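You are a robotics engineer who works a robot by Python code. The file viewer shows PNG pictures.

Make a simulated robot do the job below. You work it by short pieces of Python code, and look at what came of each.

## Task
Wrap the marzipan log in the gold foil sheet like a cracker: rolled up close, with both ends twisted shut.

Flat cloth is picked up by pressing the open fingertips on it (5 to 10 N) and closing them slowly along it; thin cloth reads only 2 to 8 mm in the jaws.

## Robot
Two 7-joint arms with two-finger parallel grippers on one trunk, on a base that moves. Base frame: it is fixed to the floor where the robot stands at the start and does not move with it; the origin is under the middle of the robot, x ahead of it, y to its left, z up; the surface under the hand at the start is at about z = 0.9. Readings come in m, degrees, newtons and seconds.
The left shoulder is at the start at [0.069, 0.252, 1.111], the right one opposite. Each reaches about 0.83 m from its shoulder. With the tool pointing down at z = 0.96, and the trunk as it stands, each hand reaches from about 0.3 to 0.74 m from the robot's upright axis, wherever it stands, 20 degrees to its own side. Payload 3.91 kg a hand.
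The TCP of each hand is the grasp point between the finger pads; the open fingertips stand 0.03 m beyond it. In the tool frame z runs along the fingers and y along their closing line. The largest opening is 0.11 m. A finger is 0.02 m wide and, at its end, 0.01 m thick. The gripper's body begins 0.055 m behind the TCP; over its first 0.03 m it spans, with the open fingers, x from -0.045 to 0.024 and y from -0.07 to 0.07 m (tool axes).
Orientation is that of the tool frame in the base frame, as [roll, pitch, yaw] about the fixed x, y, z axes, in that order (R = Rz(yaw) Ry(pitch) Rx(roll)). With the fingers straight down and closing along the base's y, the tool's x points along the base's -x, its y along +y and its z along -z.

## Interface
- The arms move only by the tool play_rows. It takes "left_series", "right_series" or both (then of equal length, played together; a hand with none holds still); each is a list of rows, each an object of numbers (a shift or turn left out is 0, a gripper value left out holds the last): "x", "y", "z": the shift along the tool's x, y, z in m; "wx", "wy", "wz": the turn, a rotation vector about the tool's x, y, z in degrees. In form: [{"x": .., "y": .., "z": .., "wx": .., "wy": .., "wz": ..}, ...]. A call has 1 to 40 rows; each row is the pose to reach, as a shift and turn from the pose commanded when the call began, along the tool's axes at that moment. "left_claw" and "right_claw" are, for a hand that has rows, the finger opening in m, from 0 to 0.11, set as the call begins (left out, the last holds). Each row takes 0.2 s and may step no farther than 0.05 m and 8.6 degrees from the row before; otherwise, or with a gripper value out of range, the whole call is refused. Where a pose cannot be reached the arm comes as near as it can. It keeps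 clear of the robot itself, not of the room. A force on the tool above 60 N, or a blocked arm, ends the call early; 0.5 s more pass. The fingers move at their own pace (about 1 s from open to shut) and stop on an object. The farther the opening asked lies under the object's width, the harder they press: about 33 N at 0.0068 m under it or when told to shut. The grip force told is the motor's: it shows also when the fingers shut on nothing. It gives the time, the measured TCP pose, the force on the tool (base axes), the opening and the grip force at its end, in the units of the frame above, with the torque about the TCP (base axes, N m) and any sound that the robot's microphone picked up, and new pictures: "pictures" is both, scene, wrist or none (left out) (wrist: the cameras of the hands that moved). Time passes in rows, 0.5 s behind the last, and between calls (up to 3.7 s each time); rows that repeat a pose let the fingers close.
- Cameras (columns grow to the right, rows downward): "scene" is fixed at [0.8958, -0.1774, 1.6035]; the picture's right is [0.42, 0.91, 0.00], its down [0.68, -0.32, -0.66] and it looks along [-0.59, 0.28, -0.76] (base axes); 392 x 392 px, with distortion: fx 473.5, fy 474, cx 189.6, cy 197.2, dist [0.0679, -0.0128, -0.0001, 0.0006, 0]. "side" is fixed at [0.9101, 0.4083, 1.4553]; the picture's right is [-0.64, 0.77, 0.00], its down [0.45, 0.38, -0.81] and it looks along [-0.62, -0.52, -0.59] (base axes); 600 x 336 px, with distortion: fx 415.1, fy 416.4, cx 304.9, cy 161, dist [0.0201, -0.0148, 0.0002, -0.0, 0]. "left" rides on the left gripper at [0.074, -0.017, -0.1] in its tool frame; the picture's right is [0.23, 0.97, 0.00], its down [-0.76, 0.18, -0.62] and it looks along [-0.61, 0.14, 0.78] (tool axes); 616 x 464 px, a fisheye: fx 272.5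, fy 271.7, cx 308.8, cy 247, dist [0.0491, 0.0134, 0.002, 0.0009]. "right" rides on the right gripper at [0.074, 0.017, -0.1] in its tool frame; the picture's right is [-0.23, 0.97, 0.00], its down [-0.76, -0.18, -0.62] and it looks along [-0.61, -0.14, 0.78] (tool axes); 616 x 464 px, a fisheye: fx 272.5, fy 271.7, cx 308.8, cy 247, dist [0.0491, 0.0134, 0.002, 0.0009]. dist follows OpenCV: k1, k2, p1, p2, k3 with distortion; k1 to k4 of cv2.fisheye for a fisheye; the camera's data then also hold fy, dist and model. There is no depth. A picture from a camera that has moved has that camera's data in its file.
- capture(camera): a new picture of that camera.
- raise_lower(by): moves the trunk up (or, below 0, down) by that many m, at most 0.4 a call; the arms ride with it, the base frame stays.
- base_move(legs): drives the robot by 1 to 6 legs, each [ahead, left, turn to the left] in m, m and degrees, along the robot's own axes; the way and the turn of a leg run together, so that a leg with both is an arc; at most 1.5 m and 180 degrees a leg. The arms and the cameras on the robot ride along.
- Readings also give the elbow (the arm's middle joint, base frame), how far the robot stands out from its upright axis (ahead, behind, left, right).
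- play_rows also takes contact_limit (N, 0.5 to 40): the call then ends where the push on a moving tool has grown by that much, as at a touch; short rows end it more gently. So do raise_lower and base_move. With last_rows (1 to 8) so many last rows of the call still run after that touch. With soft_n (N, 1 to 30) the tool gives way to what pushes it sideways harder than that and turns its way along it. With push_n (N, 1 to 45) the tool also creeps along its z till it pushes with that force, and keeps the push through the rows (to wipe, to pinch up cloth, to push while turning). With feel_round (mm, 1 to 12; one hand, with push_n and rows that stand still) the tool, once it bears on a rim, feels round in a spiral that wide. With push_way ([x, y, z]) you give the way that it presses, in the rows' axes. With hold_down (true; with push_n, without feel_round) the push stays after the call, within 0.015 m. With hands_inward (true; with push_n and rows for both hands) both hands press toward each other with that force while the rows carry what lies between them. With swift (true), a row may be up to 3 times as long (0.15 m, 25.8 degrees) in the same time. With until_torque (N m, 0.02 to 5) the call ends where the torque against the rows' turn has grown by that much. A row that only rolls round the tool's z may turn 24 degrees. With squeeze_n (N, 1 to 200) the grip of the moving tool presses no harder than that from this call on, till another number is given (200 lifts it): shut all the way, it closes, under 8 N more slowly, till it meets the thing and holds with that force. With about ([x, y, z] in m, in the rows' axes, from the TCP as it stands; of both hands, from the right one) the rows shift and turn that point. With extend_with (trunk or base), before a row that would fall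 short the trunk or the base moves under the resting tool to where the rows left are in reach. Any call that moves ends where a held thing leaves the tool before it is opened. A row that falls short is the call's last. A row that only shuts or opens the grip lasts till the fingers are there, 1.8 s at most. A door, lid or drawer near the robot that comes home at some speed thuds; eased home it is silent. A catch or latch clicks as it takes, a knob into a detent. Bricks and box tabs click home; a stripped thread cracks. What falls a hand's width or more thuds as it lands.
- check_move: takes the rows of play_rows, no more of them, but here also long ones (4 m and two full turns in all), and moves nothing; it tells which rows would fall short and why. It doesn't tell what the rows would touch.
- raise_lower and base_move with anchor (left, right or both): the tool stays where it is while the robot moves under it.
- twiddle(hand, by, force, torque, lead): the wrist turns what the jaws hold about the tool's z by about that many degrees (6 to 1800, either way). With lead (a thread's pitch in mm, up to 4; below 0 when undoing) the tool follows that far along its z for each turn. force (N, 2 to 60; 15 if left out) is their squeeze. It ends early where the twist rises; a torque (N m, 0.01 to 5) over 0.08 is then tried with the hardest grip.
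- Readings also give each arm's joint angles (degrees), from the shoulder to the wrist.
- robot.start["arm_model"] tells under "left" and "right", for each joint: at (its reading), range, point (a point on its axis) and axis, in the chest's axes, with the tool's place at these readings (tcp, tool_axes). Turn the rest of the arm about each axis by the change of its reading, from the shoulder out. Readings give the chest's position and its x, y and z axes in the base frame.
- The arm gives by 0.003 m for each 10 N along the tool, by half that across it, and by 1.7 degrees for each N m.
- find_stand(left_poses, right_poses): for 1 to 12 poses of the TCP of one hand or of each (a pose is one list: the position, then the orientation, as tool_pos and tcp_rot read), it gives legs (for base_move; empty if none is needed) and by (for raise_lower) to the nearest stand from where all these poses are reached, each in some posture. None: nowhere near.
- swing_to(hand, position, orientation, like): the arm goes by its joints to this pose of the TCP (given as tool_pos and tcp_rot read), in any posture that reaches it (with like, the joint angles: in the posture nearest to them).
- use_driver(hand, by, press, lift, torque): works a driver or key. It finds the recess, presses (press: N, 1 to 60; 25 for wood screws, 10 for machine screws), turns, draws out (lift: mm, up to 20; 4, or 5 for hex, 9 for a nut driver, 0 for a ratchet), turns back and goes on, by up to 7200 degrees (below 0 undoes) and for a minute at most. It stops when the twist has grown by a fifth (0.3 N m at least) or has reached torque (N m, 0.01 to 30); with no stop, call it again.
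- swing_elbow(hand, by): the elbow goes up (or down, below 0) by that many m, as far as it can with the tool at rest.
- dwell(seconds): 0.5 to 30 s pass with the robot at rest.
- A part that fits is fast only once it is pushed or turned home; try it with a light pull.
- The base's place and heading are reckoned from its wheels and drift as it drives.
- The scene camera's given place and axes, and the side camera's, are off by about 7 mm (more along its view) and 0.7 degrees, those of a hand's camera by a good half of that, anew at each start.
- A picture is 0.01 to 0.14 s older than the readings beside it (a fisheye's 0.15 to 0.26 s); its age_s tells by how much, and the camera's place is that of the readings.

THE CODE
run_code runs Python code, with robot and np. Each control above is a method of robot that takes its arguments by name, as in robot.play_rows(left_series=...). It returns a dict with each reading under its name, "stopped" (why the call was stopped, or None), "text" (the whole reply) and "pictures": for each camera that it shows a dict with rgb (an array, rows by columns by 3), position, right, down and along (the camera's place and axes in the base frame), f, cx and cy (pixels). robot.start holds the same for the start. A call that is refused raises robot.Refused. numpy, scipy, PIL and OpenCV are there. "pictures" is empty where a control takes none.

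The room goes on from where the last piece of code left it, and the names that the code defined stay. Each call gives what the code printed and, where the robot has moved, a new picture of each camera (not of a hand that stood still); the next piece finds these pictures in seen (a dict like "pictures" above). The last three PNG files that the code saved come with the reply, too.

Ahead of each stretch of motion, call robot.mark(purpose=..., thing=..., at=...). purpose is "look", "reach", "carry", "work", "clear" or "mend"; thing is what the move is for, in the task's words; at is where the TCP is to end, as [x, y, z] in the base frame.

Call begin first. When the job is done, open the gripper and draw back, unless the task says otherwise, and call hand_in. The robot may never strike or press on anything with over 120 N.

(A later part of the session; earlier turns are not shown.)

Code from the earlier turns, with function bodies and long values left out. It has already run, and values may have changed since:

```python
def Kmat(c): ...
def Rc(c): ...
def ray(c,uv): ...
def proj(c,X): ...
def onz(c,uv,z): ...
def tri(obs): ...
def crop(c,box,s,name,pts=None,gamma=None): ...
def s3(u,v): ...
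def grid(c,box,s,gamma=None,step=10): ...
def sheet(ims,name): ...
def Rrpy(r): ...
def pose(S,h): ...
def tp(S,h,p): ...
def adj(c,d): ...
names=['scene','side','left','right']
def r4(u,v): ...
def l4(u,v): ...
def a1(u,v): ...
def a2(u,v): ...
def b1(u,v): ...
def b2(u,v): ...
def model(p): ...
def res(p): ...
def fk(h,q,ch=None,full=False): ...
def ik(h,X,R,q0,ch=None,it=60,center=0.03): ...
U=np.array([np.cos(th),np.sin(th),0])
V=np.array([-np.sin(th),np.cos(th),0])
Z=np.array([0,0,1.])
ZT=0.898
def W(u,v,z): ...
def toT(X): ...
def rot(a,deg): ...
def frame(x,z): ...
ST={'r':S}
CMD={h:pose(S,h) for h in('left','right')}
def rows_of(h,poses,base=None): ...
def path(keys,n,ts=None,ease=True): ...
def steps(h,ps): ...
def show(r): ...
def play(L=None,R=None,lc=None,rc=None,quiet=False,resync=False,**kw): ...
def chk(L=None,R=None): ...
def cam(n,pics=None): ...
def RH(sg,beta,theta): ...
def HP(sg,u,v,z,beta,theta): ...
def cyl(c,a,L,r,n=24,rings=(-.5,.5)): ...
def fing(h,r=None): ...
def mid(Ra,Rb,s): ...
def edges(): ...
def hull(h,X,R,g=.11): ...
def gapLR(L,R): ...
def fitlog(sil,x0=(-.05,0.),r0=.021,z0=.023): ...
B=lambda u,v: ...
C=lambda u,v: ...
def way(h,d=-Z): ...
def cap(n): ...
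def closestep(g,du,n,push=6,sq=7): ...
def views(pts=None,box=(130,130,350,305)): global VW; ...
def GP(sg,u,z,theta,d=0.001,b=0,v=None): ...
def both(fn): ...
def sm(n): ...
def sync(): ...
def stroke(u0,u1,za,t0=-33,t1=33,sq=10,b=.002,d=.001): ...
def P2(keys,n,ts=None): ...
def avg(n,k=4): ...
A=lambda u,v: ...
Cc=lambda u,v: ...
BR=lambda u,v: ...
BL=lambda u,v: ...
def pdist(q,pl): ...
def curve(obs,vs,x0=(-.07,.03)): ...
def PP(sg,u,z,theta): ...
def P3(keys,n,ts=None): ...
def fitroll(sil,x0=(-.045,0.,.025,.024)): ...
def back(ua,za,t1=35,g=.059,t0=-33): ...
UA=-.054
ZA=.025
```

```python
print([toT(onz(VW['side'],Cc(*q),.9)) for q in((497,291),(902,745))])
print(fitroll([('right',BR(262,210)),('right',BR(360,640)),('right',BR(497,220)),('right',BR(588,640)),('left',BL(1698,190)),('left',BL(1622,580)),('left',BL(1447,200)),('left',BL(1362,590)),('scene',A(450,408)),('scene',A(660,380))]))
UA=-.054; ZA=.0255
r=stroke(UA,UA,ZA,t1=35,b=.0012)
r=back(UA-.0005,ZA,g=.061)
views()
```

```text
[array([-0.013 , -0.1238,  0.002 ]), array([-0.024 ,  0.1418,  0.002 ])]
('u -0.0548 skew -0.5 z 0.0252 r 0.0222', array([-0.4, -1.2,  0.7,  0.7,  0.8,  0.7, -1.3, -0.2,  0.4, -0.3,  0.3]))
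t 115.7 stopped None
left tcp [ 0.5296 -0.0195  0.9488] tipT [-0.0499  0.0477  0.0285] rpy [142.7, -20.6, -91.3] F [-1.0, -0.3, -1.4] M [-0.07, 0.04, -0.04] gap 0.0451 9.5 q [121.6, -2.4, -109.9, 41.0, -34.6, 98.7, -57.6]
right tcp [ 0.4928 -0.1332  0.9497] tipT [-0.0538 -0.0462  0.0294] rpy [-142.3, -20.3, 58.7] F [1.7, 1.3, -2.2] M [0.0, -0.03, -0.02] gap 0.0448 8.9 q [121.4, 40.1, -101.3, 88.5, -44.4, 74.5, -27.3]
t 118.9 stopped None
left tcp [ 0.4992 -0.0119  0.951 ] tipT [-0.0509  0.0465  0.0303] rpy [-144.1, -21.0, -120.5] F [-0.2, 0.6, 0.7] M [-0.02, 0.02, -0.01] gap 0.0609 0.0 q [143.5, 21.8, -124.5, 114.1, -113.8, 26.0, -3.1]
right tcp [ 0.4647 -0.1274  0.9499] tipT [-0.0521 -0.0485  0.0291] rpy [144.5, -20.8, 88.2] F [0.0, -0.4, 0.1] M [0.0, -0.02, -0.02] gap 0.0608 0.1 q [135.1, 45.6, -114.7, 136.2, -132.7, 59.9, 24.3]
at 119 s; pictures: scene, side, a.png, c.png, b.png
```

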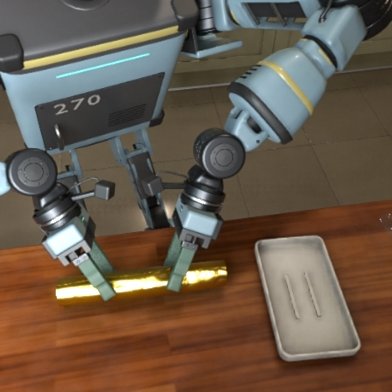

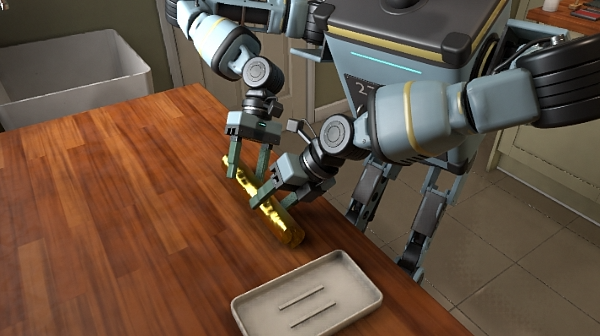

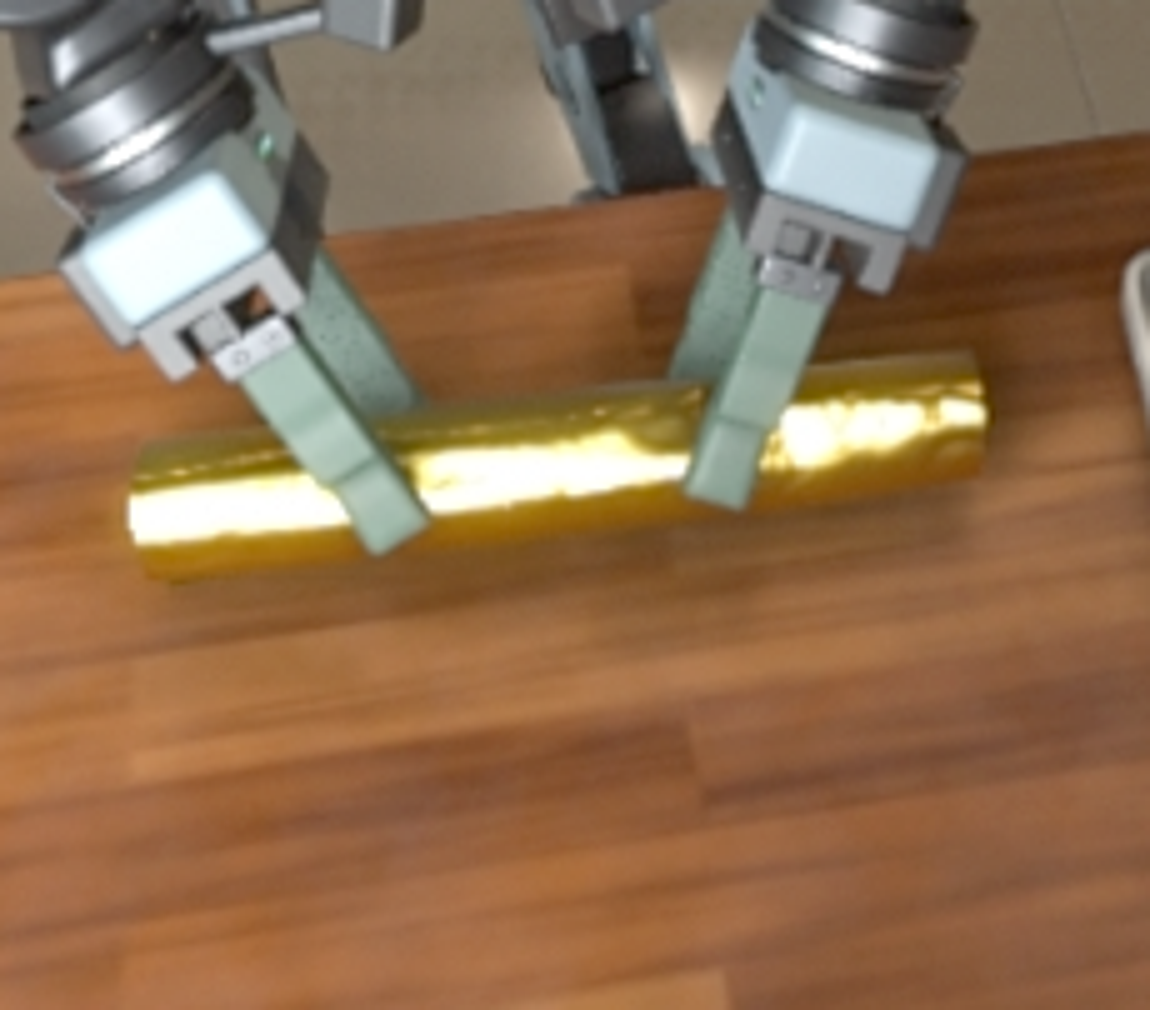

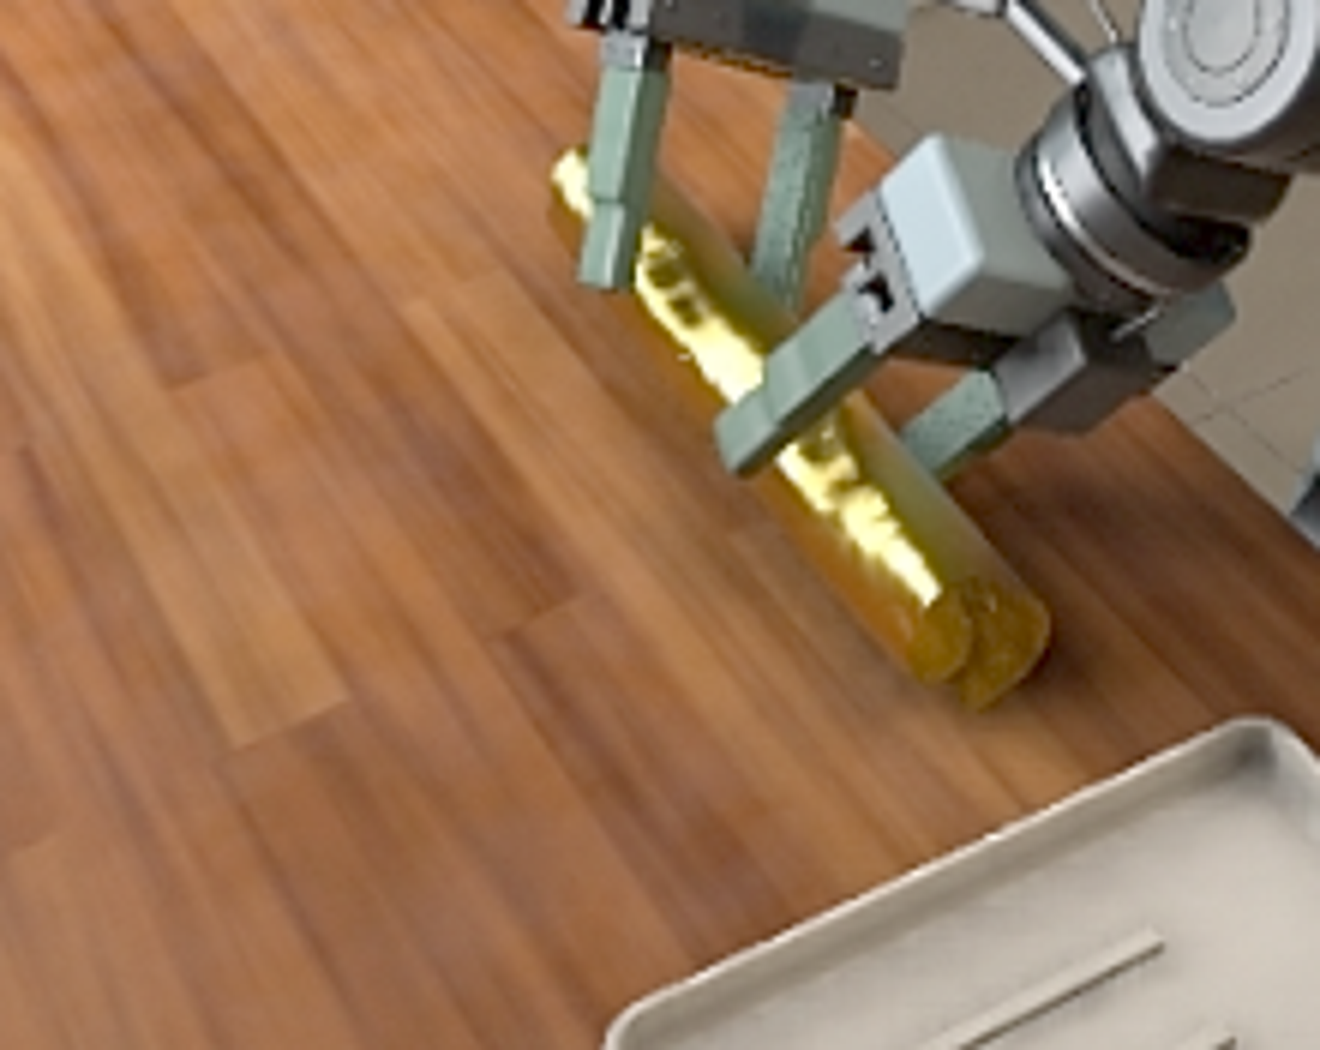

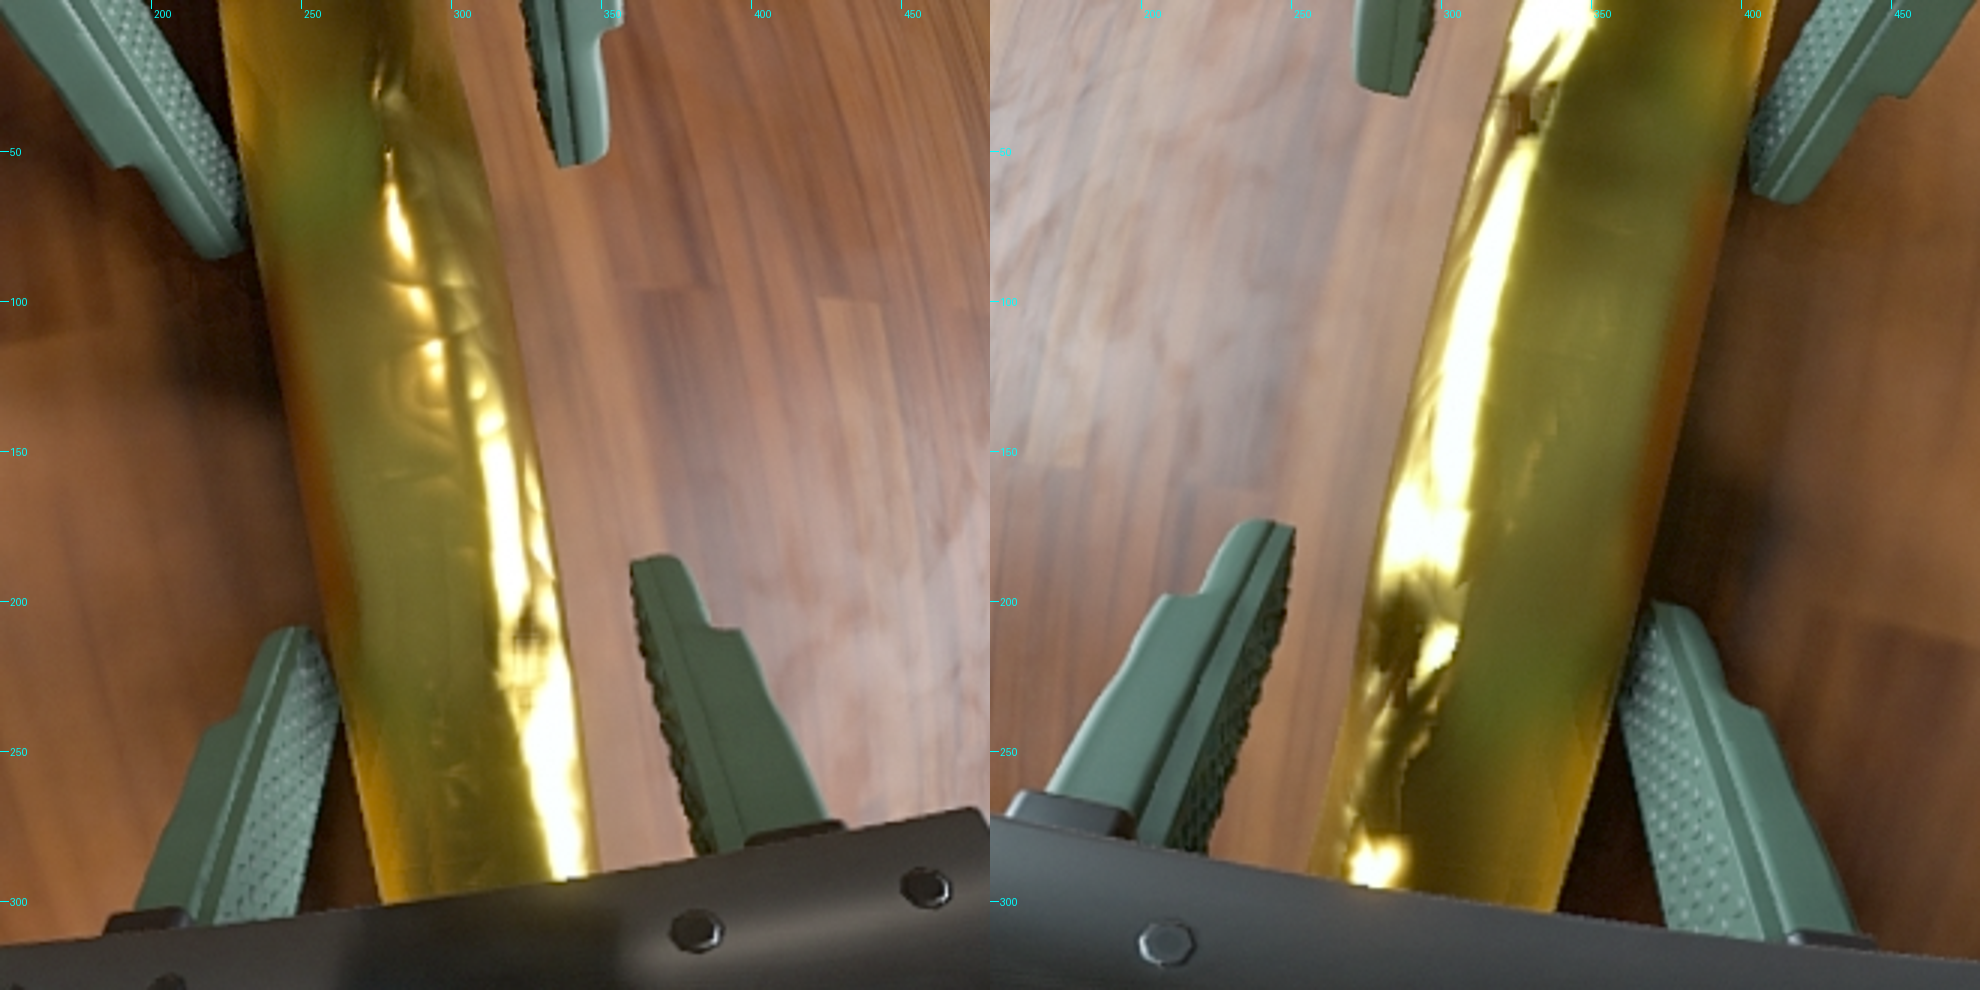

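```python
r=ST['r']; CH=(np.array(r['chest position']),np.array(r['chest axes']).T); print(CH[0])
print('ends',[toT(onz(VW['scene'],A(*q),ZT+z)) for q,z in(((128,510),.047),((145,577),.02),((988,415),.047),((972,352),.03))])
print('edge',toT(onz(VW['side'],Cc(975,712),.9)),toT(onz(VW['scene'],A(172,586),.9)))
def RT(psi): return rot(V,psi)@frame(Z,V)   # psi=0: camera up
def TW(u,v,z,psi): R=RT(psi); return (W(u,v,z)-.03*V,R)
for u,v,z in((-.055,-.103,.14),(-.055,-.16,.14),(-.03,-.103,.15),(-.03,-.17,.15)):
    q=np.array(r['right_joint angles'])
    for psi in(0,90,150):
        q,e,a=ik('right',*TW(u,v,z,psi),q); print(u,v,z,psi,np.round(q),round(e,4),round(a,1),fk('right',q,full=True)[2][3])
q=np.array(r['left_joint angles'])
for yaw in(0,60,120,180):
    R=rot(Z,yaw)@RH(1,0,0); q,e,a=ik('left',W(-.04,0,.14+.018),R,q); print(yaw,np.round(q),round(e,4),round(a,1),fk('left',q,full=True)[2][3])
```

```text
[0.0486 0.0001 1.1324]
ends [array([-0.0466, -0.131 ,  0.047 ]), array([-0.0382, -0.1311,  0.02  ]), array([-0.0376,  0.1386,  0.047 ]), array([-0.0726,  0.1416,  0.03  ])]
edge [-0.0486  0.143   0.002 ] [-0.044  -0.1264  0.002 ]
-0.055 -0.103 0.14 0 [ 79.  76. -61. 120.  -6.  31. -98.] 0.0 0.0 [ 0.1584 -0.568   1.0659]
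-0.055 -0.103 0.14 90 [ 88.  77. -72. 120.  -1.  31. -13.] 0.0 0.0 [ 0.1612 -0.5693  1.079 ]
-0.055 -0.103 0.14 150 [ 90.  77. -75. 120.   0.  31.  46.] 0.0 0.0 [ 0.1618 -0.5695  1.0816]
-0.055 -0.16 0.14 0 [  92.   85.  -78.  118.    4.   41. -107.] 0.0 0.0 [ 0.1221 -0.5808  1.1025]
-0.055 -0.16 0.14 90 [ 88.  85. -74. 118.   4.  41. -17.] 0.0 0.0 [ 0.1216 -0.5807  1.1008]
-0.055 -0.16 0.14 150 [ 85.  85. -71. 118.   3.  41.  44.] 0.0 0.0 [ 0.1212 -0.5807  1.0992]
-0.03 -0.103 0.15 0 [ 83.  73. -63. 115.  -8.  34. -94.] 0.0 0.0 [ 0.1731 -0.5633  1.0657]
-0.03 -0.103 0.15 90 [ 92.  74. -74. 115.  -2.  34.  -9.] 0.0 0.0 [ 0.1754 -0.5648  1.0796]
-0.03 -0.103 0.15 150 [ 94.  75. -75. 115.  -2.  34.  50.] 0.0 0.0 [ 0.1758 -0.5649  1.0818]
-0.03 -0.17 0.15 0 [  94.   83.  -78.  113.    3.   45. -103.] 0.0 0.0 [ 0.1317 -0.5789  1.1012]
-0.03 -0.17 0.15 90 [ 91.  83. -74. 113.   2.  45. -13.] 0.0 0.0 [ 0.1313 -0.5788  1.0992]
-0.03 -0.17 0.15 150 [ 88.  83. -71. 113.   1.  45.  48.] 0.0 0.0 [ 0.1309 -0.5788  1.0973]
0 [137.  -3. -95.  68. -71.  92. -35.] 0.0 0.0 [0.3804 0.2046 1.2267]
60 [136.  -3. -94.  68. -71.  92.  25.] 0.0 0.0 [0.381  0.2047 1.2249]
120 [136.  -3. -94.  68. -71.  92.  85.] 0.0 0.0 [0.3807 0.2047 1.2257]
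180 [139.  -3. -99.  68. -66.  89. 144.] 0.0 0.0 [0.3756 0.203  1.2394]
at 119 s; pictures: none, as the robot has not moved
```

```python
UA=-.0545
r=stroke(UA,UA,ZA,t1=29,b=.0012)
def HOLD(u,z,theta,d=.008,b=0,yaw=0):
    Rv=rot(Z,yaw)@rot(V,theta); R=Rv@RH(1,0,0); tip=W(u,0,z)+d*(Rv@(-Z))+b*(Rv@U); return (tip-.03*R[:,2],R)
def RO(beta,psi): return rot(V,psi)@RH(-1,beta,0)
def RP(u,v,z,beta,psi): R=RO(beta,psi); return (W(u,v,z)-.03*R[:,2],R)
UH=-.04; ZH=.15
gl=HOLD(UA-.001,ZA-.0005,-20,b=.001)
L=path([CMD['left'],GP(1,UA,ZA,24,d=-.014,b=-.002),HP(1,UA-.002,.03,.052,15,5),HOLD(UA-.001,ZA,-18,d=-.018),gl],20,[0,.14,.42,.76,1])
Rr=path([CMD['right'],GP(-1,UA,ZA,28,d=-.024,b=-.002,v=.058),RP(-.035,-.125,.10,52,30),RP(UH,-.175,ZH,88,40)],20,[0,.14,.5,1])
print(steps('left',L),steps('right',Rr),gapLR(L,Rr)); c=chk(L,Rr)
if 'every row' in c['text']:
    robot.mark(purpose='reach',thing='middle of the rolled log',at=[float(x) for x in gl[0]])
    r=play(L,Rr,lc=.058,rc=.075)
    views()
```

```text
t 122.4 stopped None
left tcp [ 0.5245 -0.0183  0.9508] tipT [-0.0528  0.0474  0.029 ] rpy [148.8, -22.1, -93.5] F [0.7, -0.7, 0.1] M [-0.05, -0.06, 0.02] gap 0.0444 9.4 q [123.3, 2.5, -108.5, 51.8, -38.0, 90.3, -56.1]
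right tcp [ 0.4904 -0.1331  0.951 ] tipT [-0.0538 -0.0469  0.0293] rpy [-148.5, -21.8, 61.3] F [0.6, -0.3, -0.1] M [-0.01, 0.02, -0.02] gap 0.0446 8.8 q [123.9, 41.4, -103.2, 93.1, -48.3, 70.0, -26.6]
(np.float64(0.010414430453746284), np.float64(5.32660917566922)) (np.float64(0.017714725568146183), np.float64(4.969890248564465)) [0.0153 0.018  0.0221 0.0263 0.0392 0.0551 0.0745 0.0958 0.1046 0.0899 0.0724 0.0578 0.0503 0.0499 0.0548 0.0598 0.0643 0.0678 0.0714 0.0736]
every row is in reach
t 126.8 stopped None
left tcp [ 0.4867 -0.0687  0.9424] tipT [-0.0516  0.001   0.0163] rpy [-159.7, -0.4, -106.4] F [0.3, 0.3, -0.9] M [0.03, 0.02, -0.02] gap 0.0577 0.0 q [148.9, -3.9, -124.1, 97.3, -81.3, 48.6, -10.3]
right tcp [ 0.4498 -0.2734  1.049 ] tipT [-0.0412 -0.1756  0.1501] rpy [-92.6, -49.7, -13.0] F [-0.2, -0.8, 0.6] M [0.0, 0.0, -0.02] gap 0.0745 0.0 q [104.2, 84.8, -88.5, 113.9, 1.8, 46.0, -62.6]
at 127 s; pictures: scene, right, left, side, a.png, c.png, b.png
```

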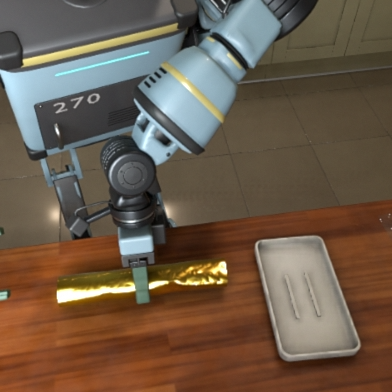

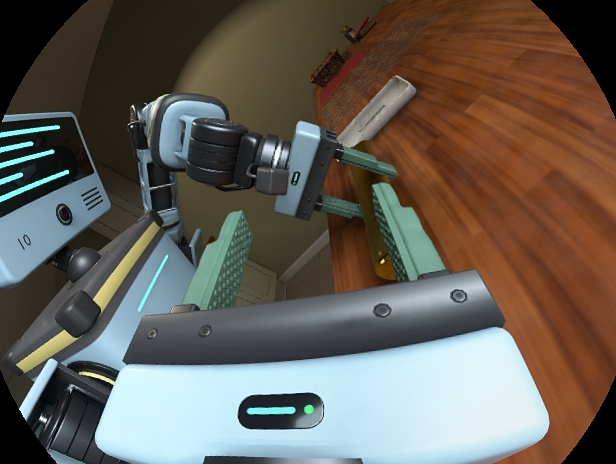

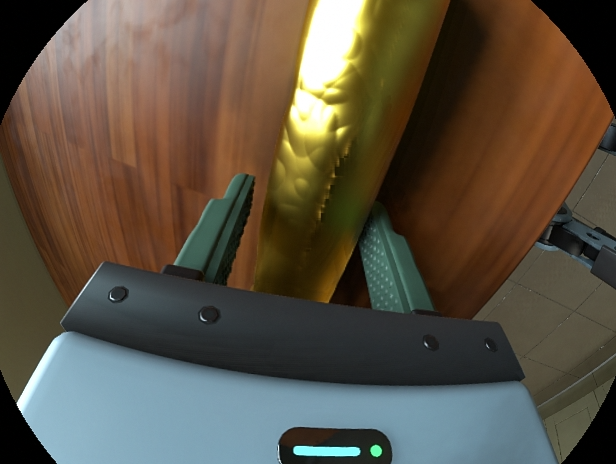

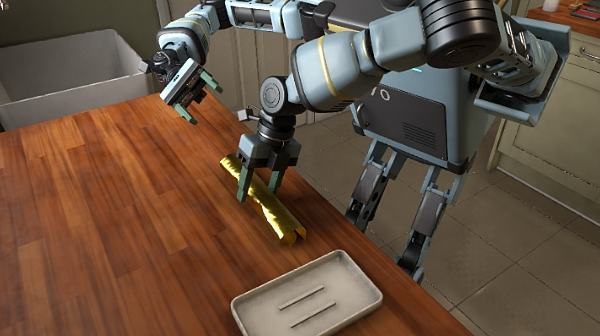

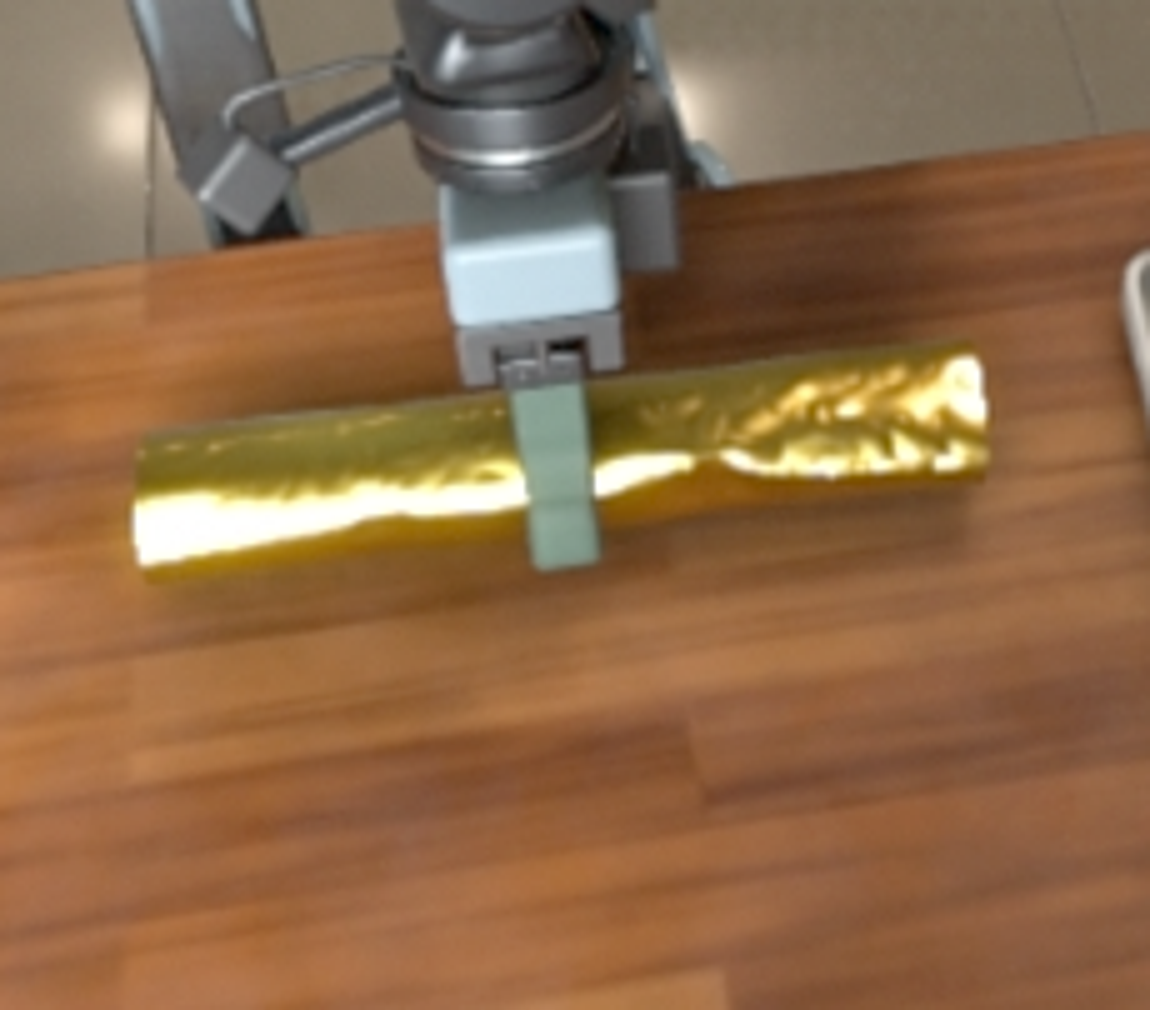

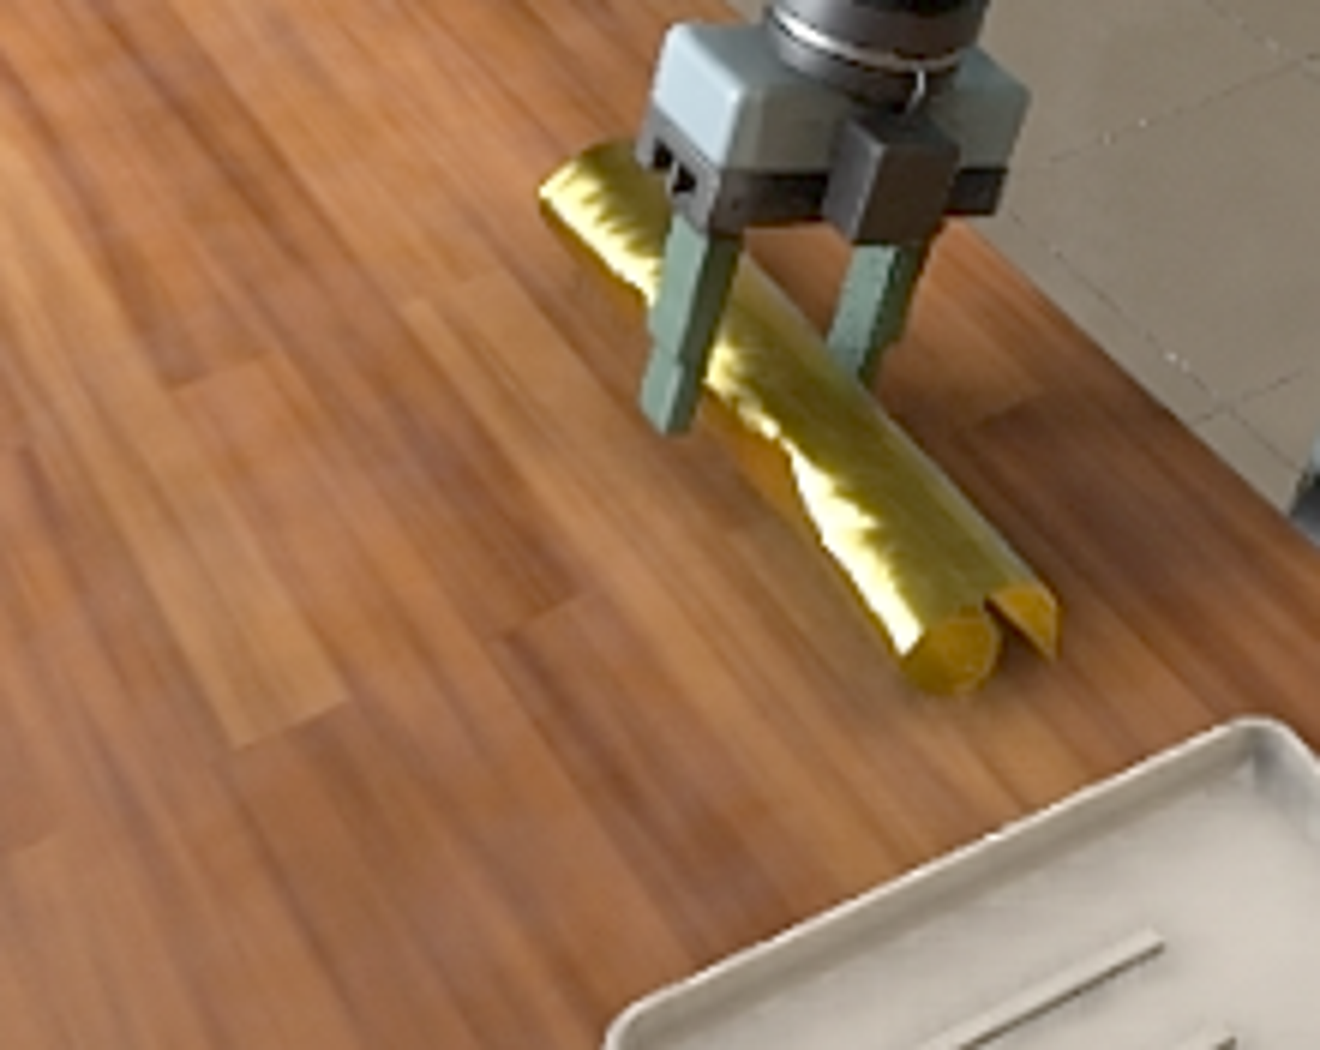

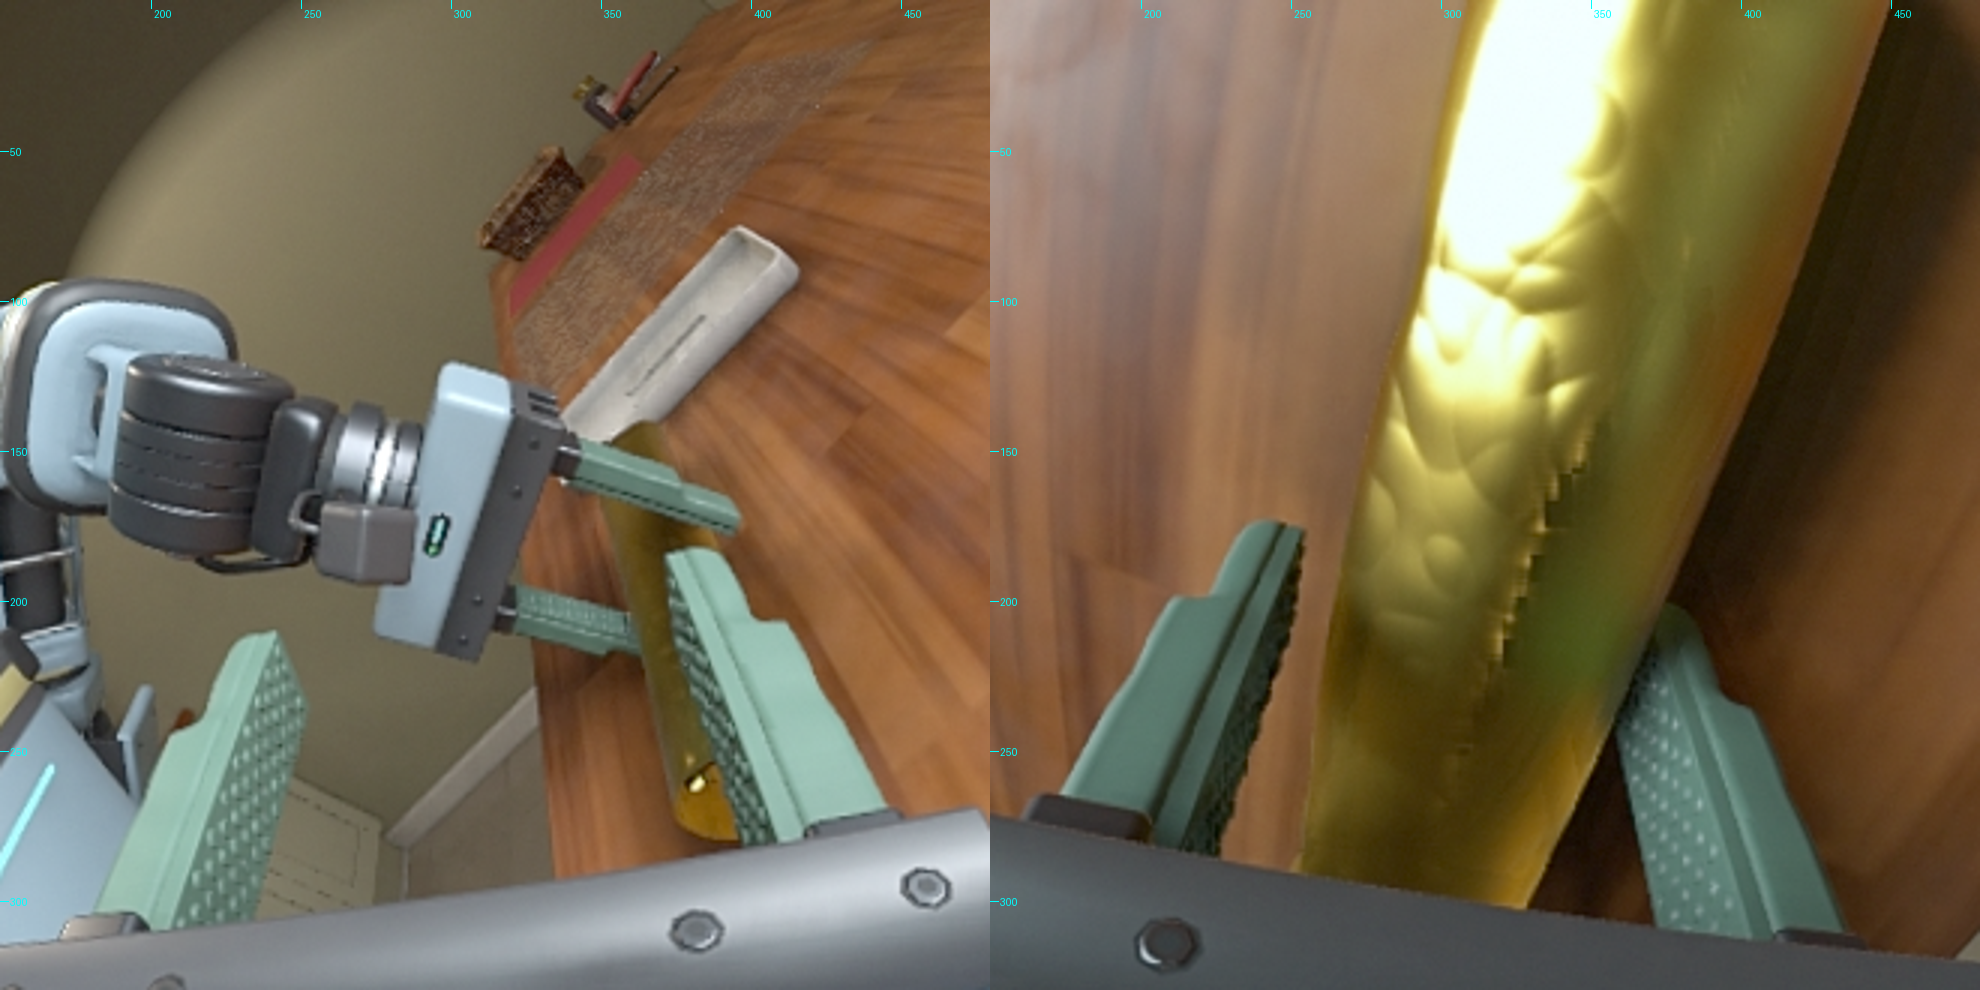

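```python
hl=HOLD(UH,ZH,0)
robot.mark(purpose='carry',thing='rolled log',at=[float(x) for x in hl[0]])
g2=(gl[0]-.002*U,gl[1])
L=[g2]*4+path([g2,(g2[0]+Z*.03,g2[1]),hl],15,[0,.3,1])
Rr=[RP(UH,-.175+.012*s,ZH,88+2*s,40+110*s) for s in sm(19)]
print(steps('left',L),steps('right',Rr),gapLR(L,Rr).min()); c=chk(L,Rr)
def views2():
    global VW
    VW={n:cap(n) for n in names}
    sheet([grid(VW['scene'],(0,150,240,330),4,.7,50),grid(VW['side'],(170,50,340,230),4,.7,50)],'a.png')
    sheet([grid(VW['right'],(150,30,480,330),3,.7,50),grid(VW['left'],(200,0,530,300),3,.7,50)],'b.png')
if 'every row' in c['text']:
    r=play(L,Rr,lc=0,squeeze_n=16)
    views2()
```

```text
(np.float64(0.012006024244572457), np.float64(2.5210582010581994)) (np.float64(0.0008410856261706456), np.float64(7.667105587498069)) 0.06890946475714253
every row is in reach
t 131.1 stopped None
left tcp [ 0.5056 -0.0766  1.0699] tipT [-0.0414 -0.001   0.1419] rpy [-179.5, 0.1, -106.4] F [-0.6, -0.6, -2.7] M [0.0, 0.01, -0.02] gap 0.0452 16.5 q [145.7, -4.7, -107.5, 68.2, -56.9, 83.7, -39.7]
right tcp [ 0.4543 -0.2633  1.0479] tipT [-0.039  -0.1646  0.1499] rpy [-89.9, 60.2, -16.2] F [-0.5, 0.3, -0.3] M [-0.02, -0.05, 0.02] gap 0.0745 0.1 q [108.2, 83.7, -94.4, 115.1, 6.3, 43.0, 42.6]
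at 131 s; pictures: scene, right, left, side, a.png, b.png
```

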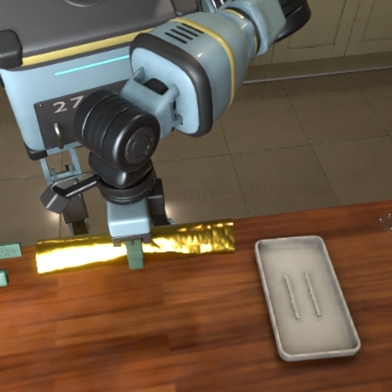

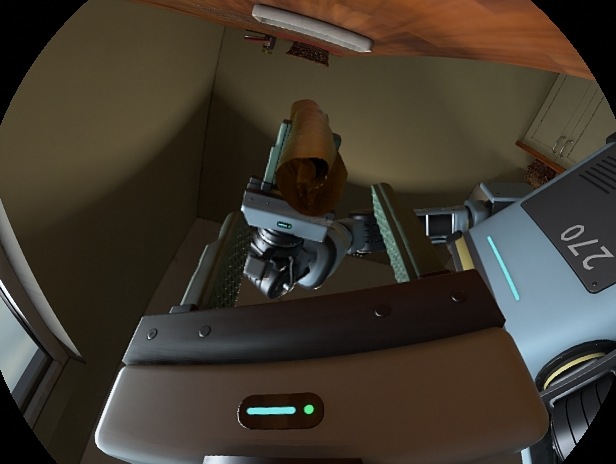

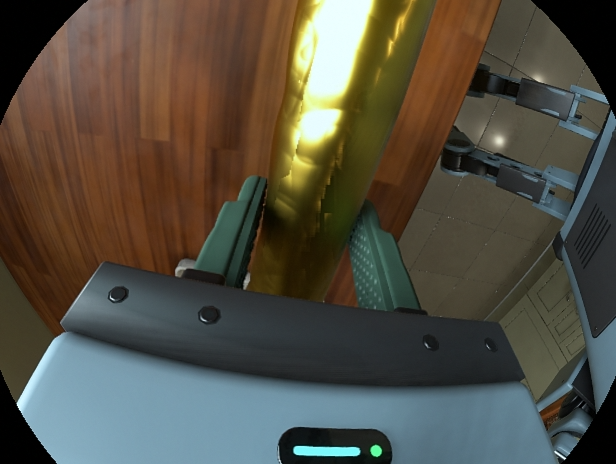

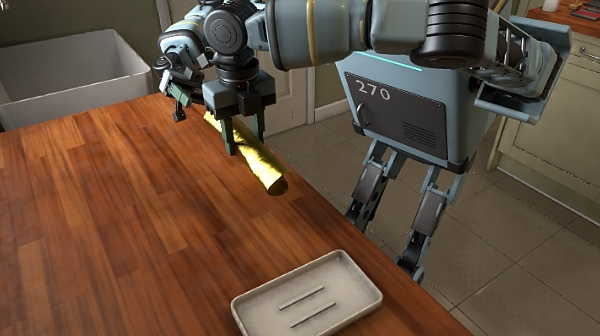

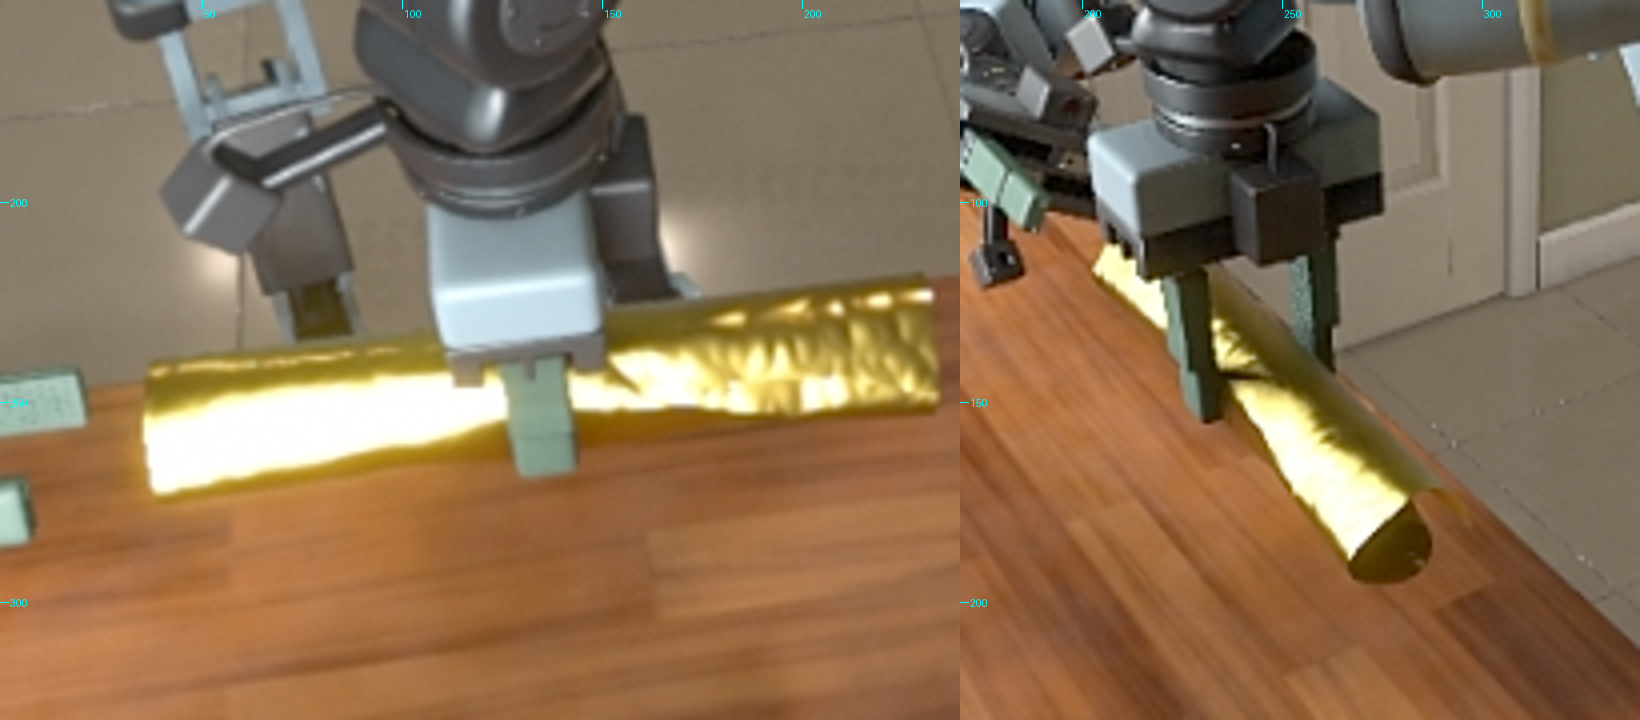

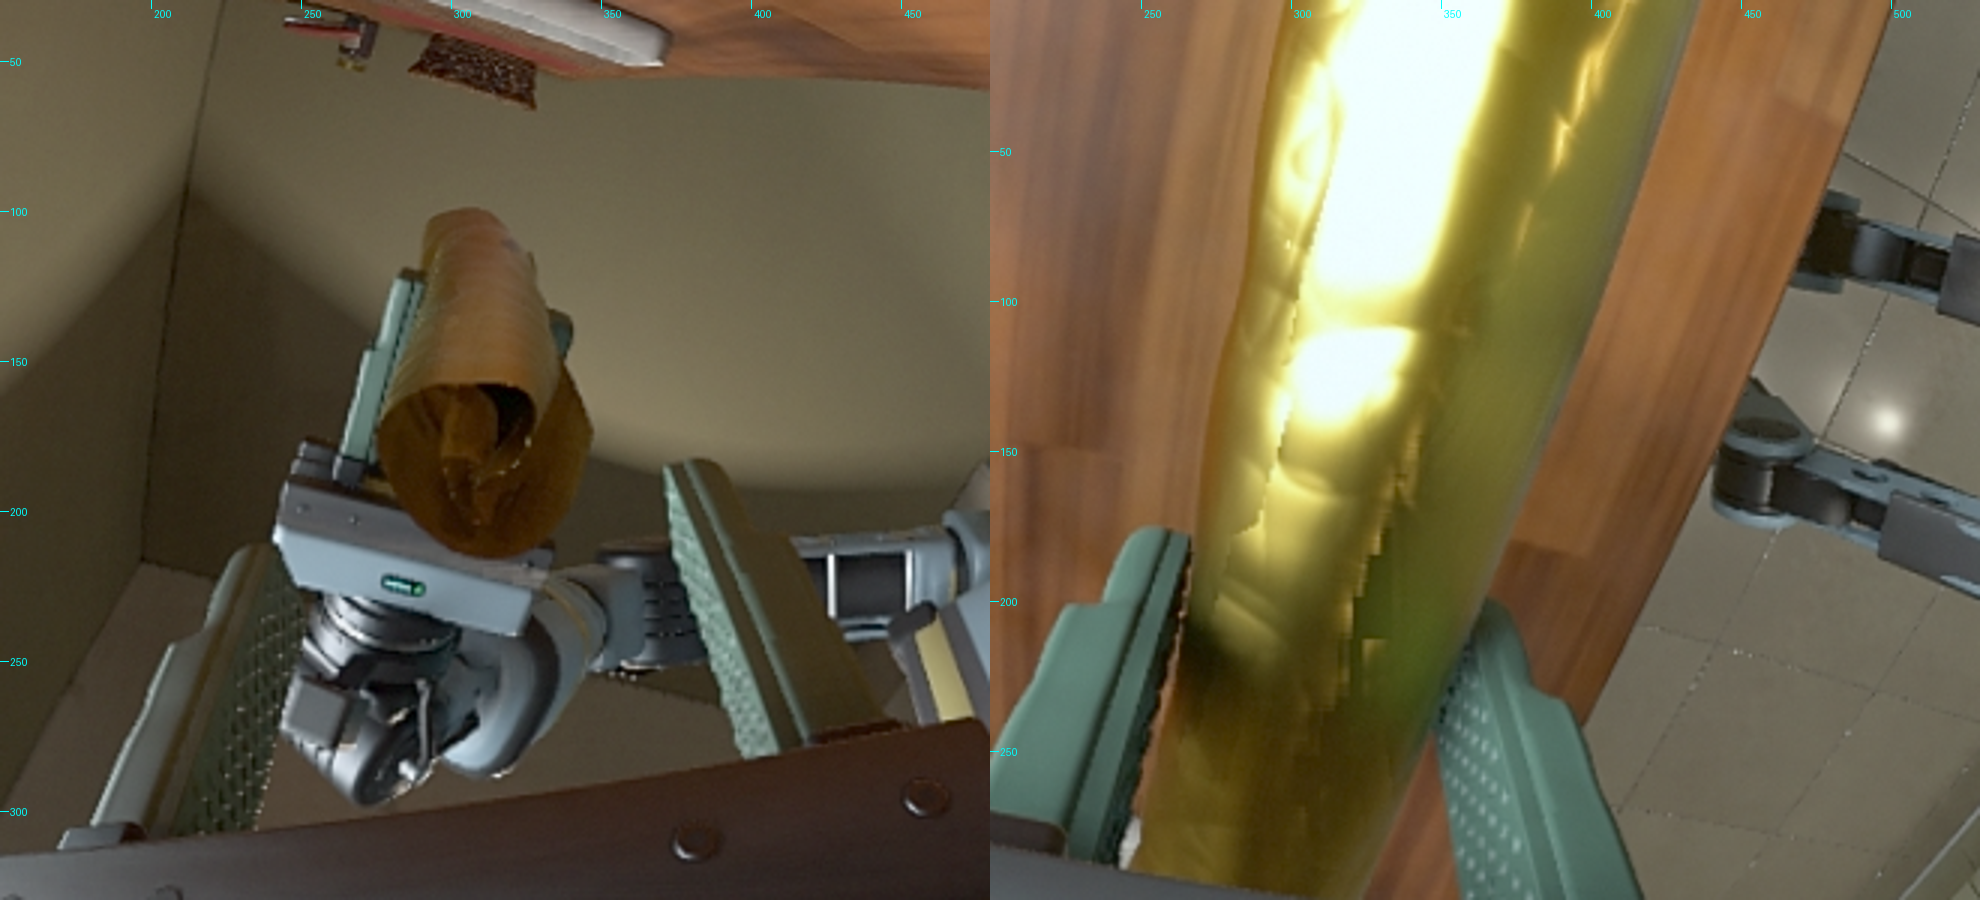

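```python
def onv(c,uv,v):
    d=ray(c,uv); o=toT(c['position']); dT=np.array([d@U,d@V,d[2]]); return o+dT*(v-o[1])/dT[1]
B2=lambda u,v:(150+u/3-.5,30+v/3-.5)
for q in((378,435),(410,395),(490,381),(535,410),(525,455),(480,480),(410,515),(490,557),(550,535),(592,432)): print(q,onv(VW['right'],B2(*q),-.13))
print([toT(onz(VW['scene'],(u/4-.5,150+v/4-.5),ZT+z)) for u,v,z in((144,410,.172),(152,493,.145),(938,400,.15),(925,275,.16))])
print(toT(tp(r,'left',(0,0,.022))),pose(r,'right')[1].T@U,pose(r,'right')[1].T@Z)
```

```text
(378, 435) [-0.0171 -0.13    0.1464]
(410, 395) [-0.0216 -0.13    0.1352]
(490, 381) [-0.0372 -0.13    0.1272]
(535, 410) [-0.0486 -0.13    0.1308]
(525, 455) [-0.05   -0.13    0.1418]
(480, 480) [-0.0422 -0.13    0.1508]
(410, 515) [-0.0291 -0.13    0.1643]
(490, 557) [-0.0505 -0.13    0.17  ]
(550, 535) [-0.0624 -0.13    0.1599]
(592, 432) [-0.0624 -0.13    0.1319]
[array([-0.0339, -0.1302,  0.172 ]), array([-0.019 , -0.1331,  0.145 ]), array([-0.0106,  0.1364,  0.15  ]), array([-0.0581,  0.1415,  0.16  ])]
[-0.0415 -0.001   0.1499] [ 0.497  -0.8678  0.0028] [-0.8678 -0.497   0.0009]
at 131 s; pictures: none, as the robot has not moved
```

```python
UT,ZTW=-.042,.150
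def TWp(v,psi): return RP(UT,v,ZTW,90,psi)
robot.mark(purpose='reach',thing='right end of the foil',at=[float(x) for x in TWp(-.102,150)[0]])
r=play(R=path([CMD['right'],TWp(-.102,150)],7),quiet=True)
robot.mark(purpose='work',thing='right end of the foil',at=[float(x) for x in TWp(-.102,150)[0]])
r=play(R=[TWp(-.102,150)],rc=.011,squeeze_n=20)
views2()
```

```text
t 135.3 stopped None
left tcp [ 0.5059 -0.0768  1.0701] tipT [-0.0411 -0.0011  0.1421] rpy [-179.5, 0.1, -106.4] F [0.2, -0.7, -2.3] M [-0.02, -0.03, -0.02] gap 0.0452 16.4 q [145.9, -4.7, -107.4, 68.2, -56.9, 83.7, -39.6]
right tcp [ 0.4681 -0.2019  1.0477] tipT [-0.0428 -0.1018  0.1497] rpy [-89.9, 60.3, -16.2] F [0.4, -0.4, -0.2] M [0.0, 0.01, 0.0] gap 0.0096 0.6 q [110.9, 76.0, -96.8, 118.2, 10.0, 32.4, 39.4]
at 135 s; pictures: scene, right, side, a.png, b.png
```

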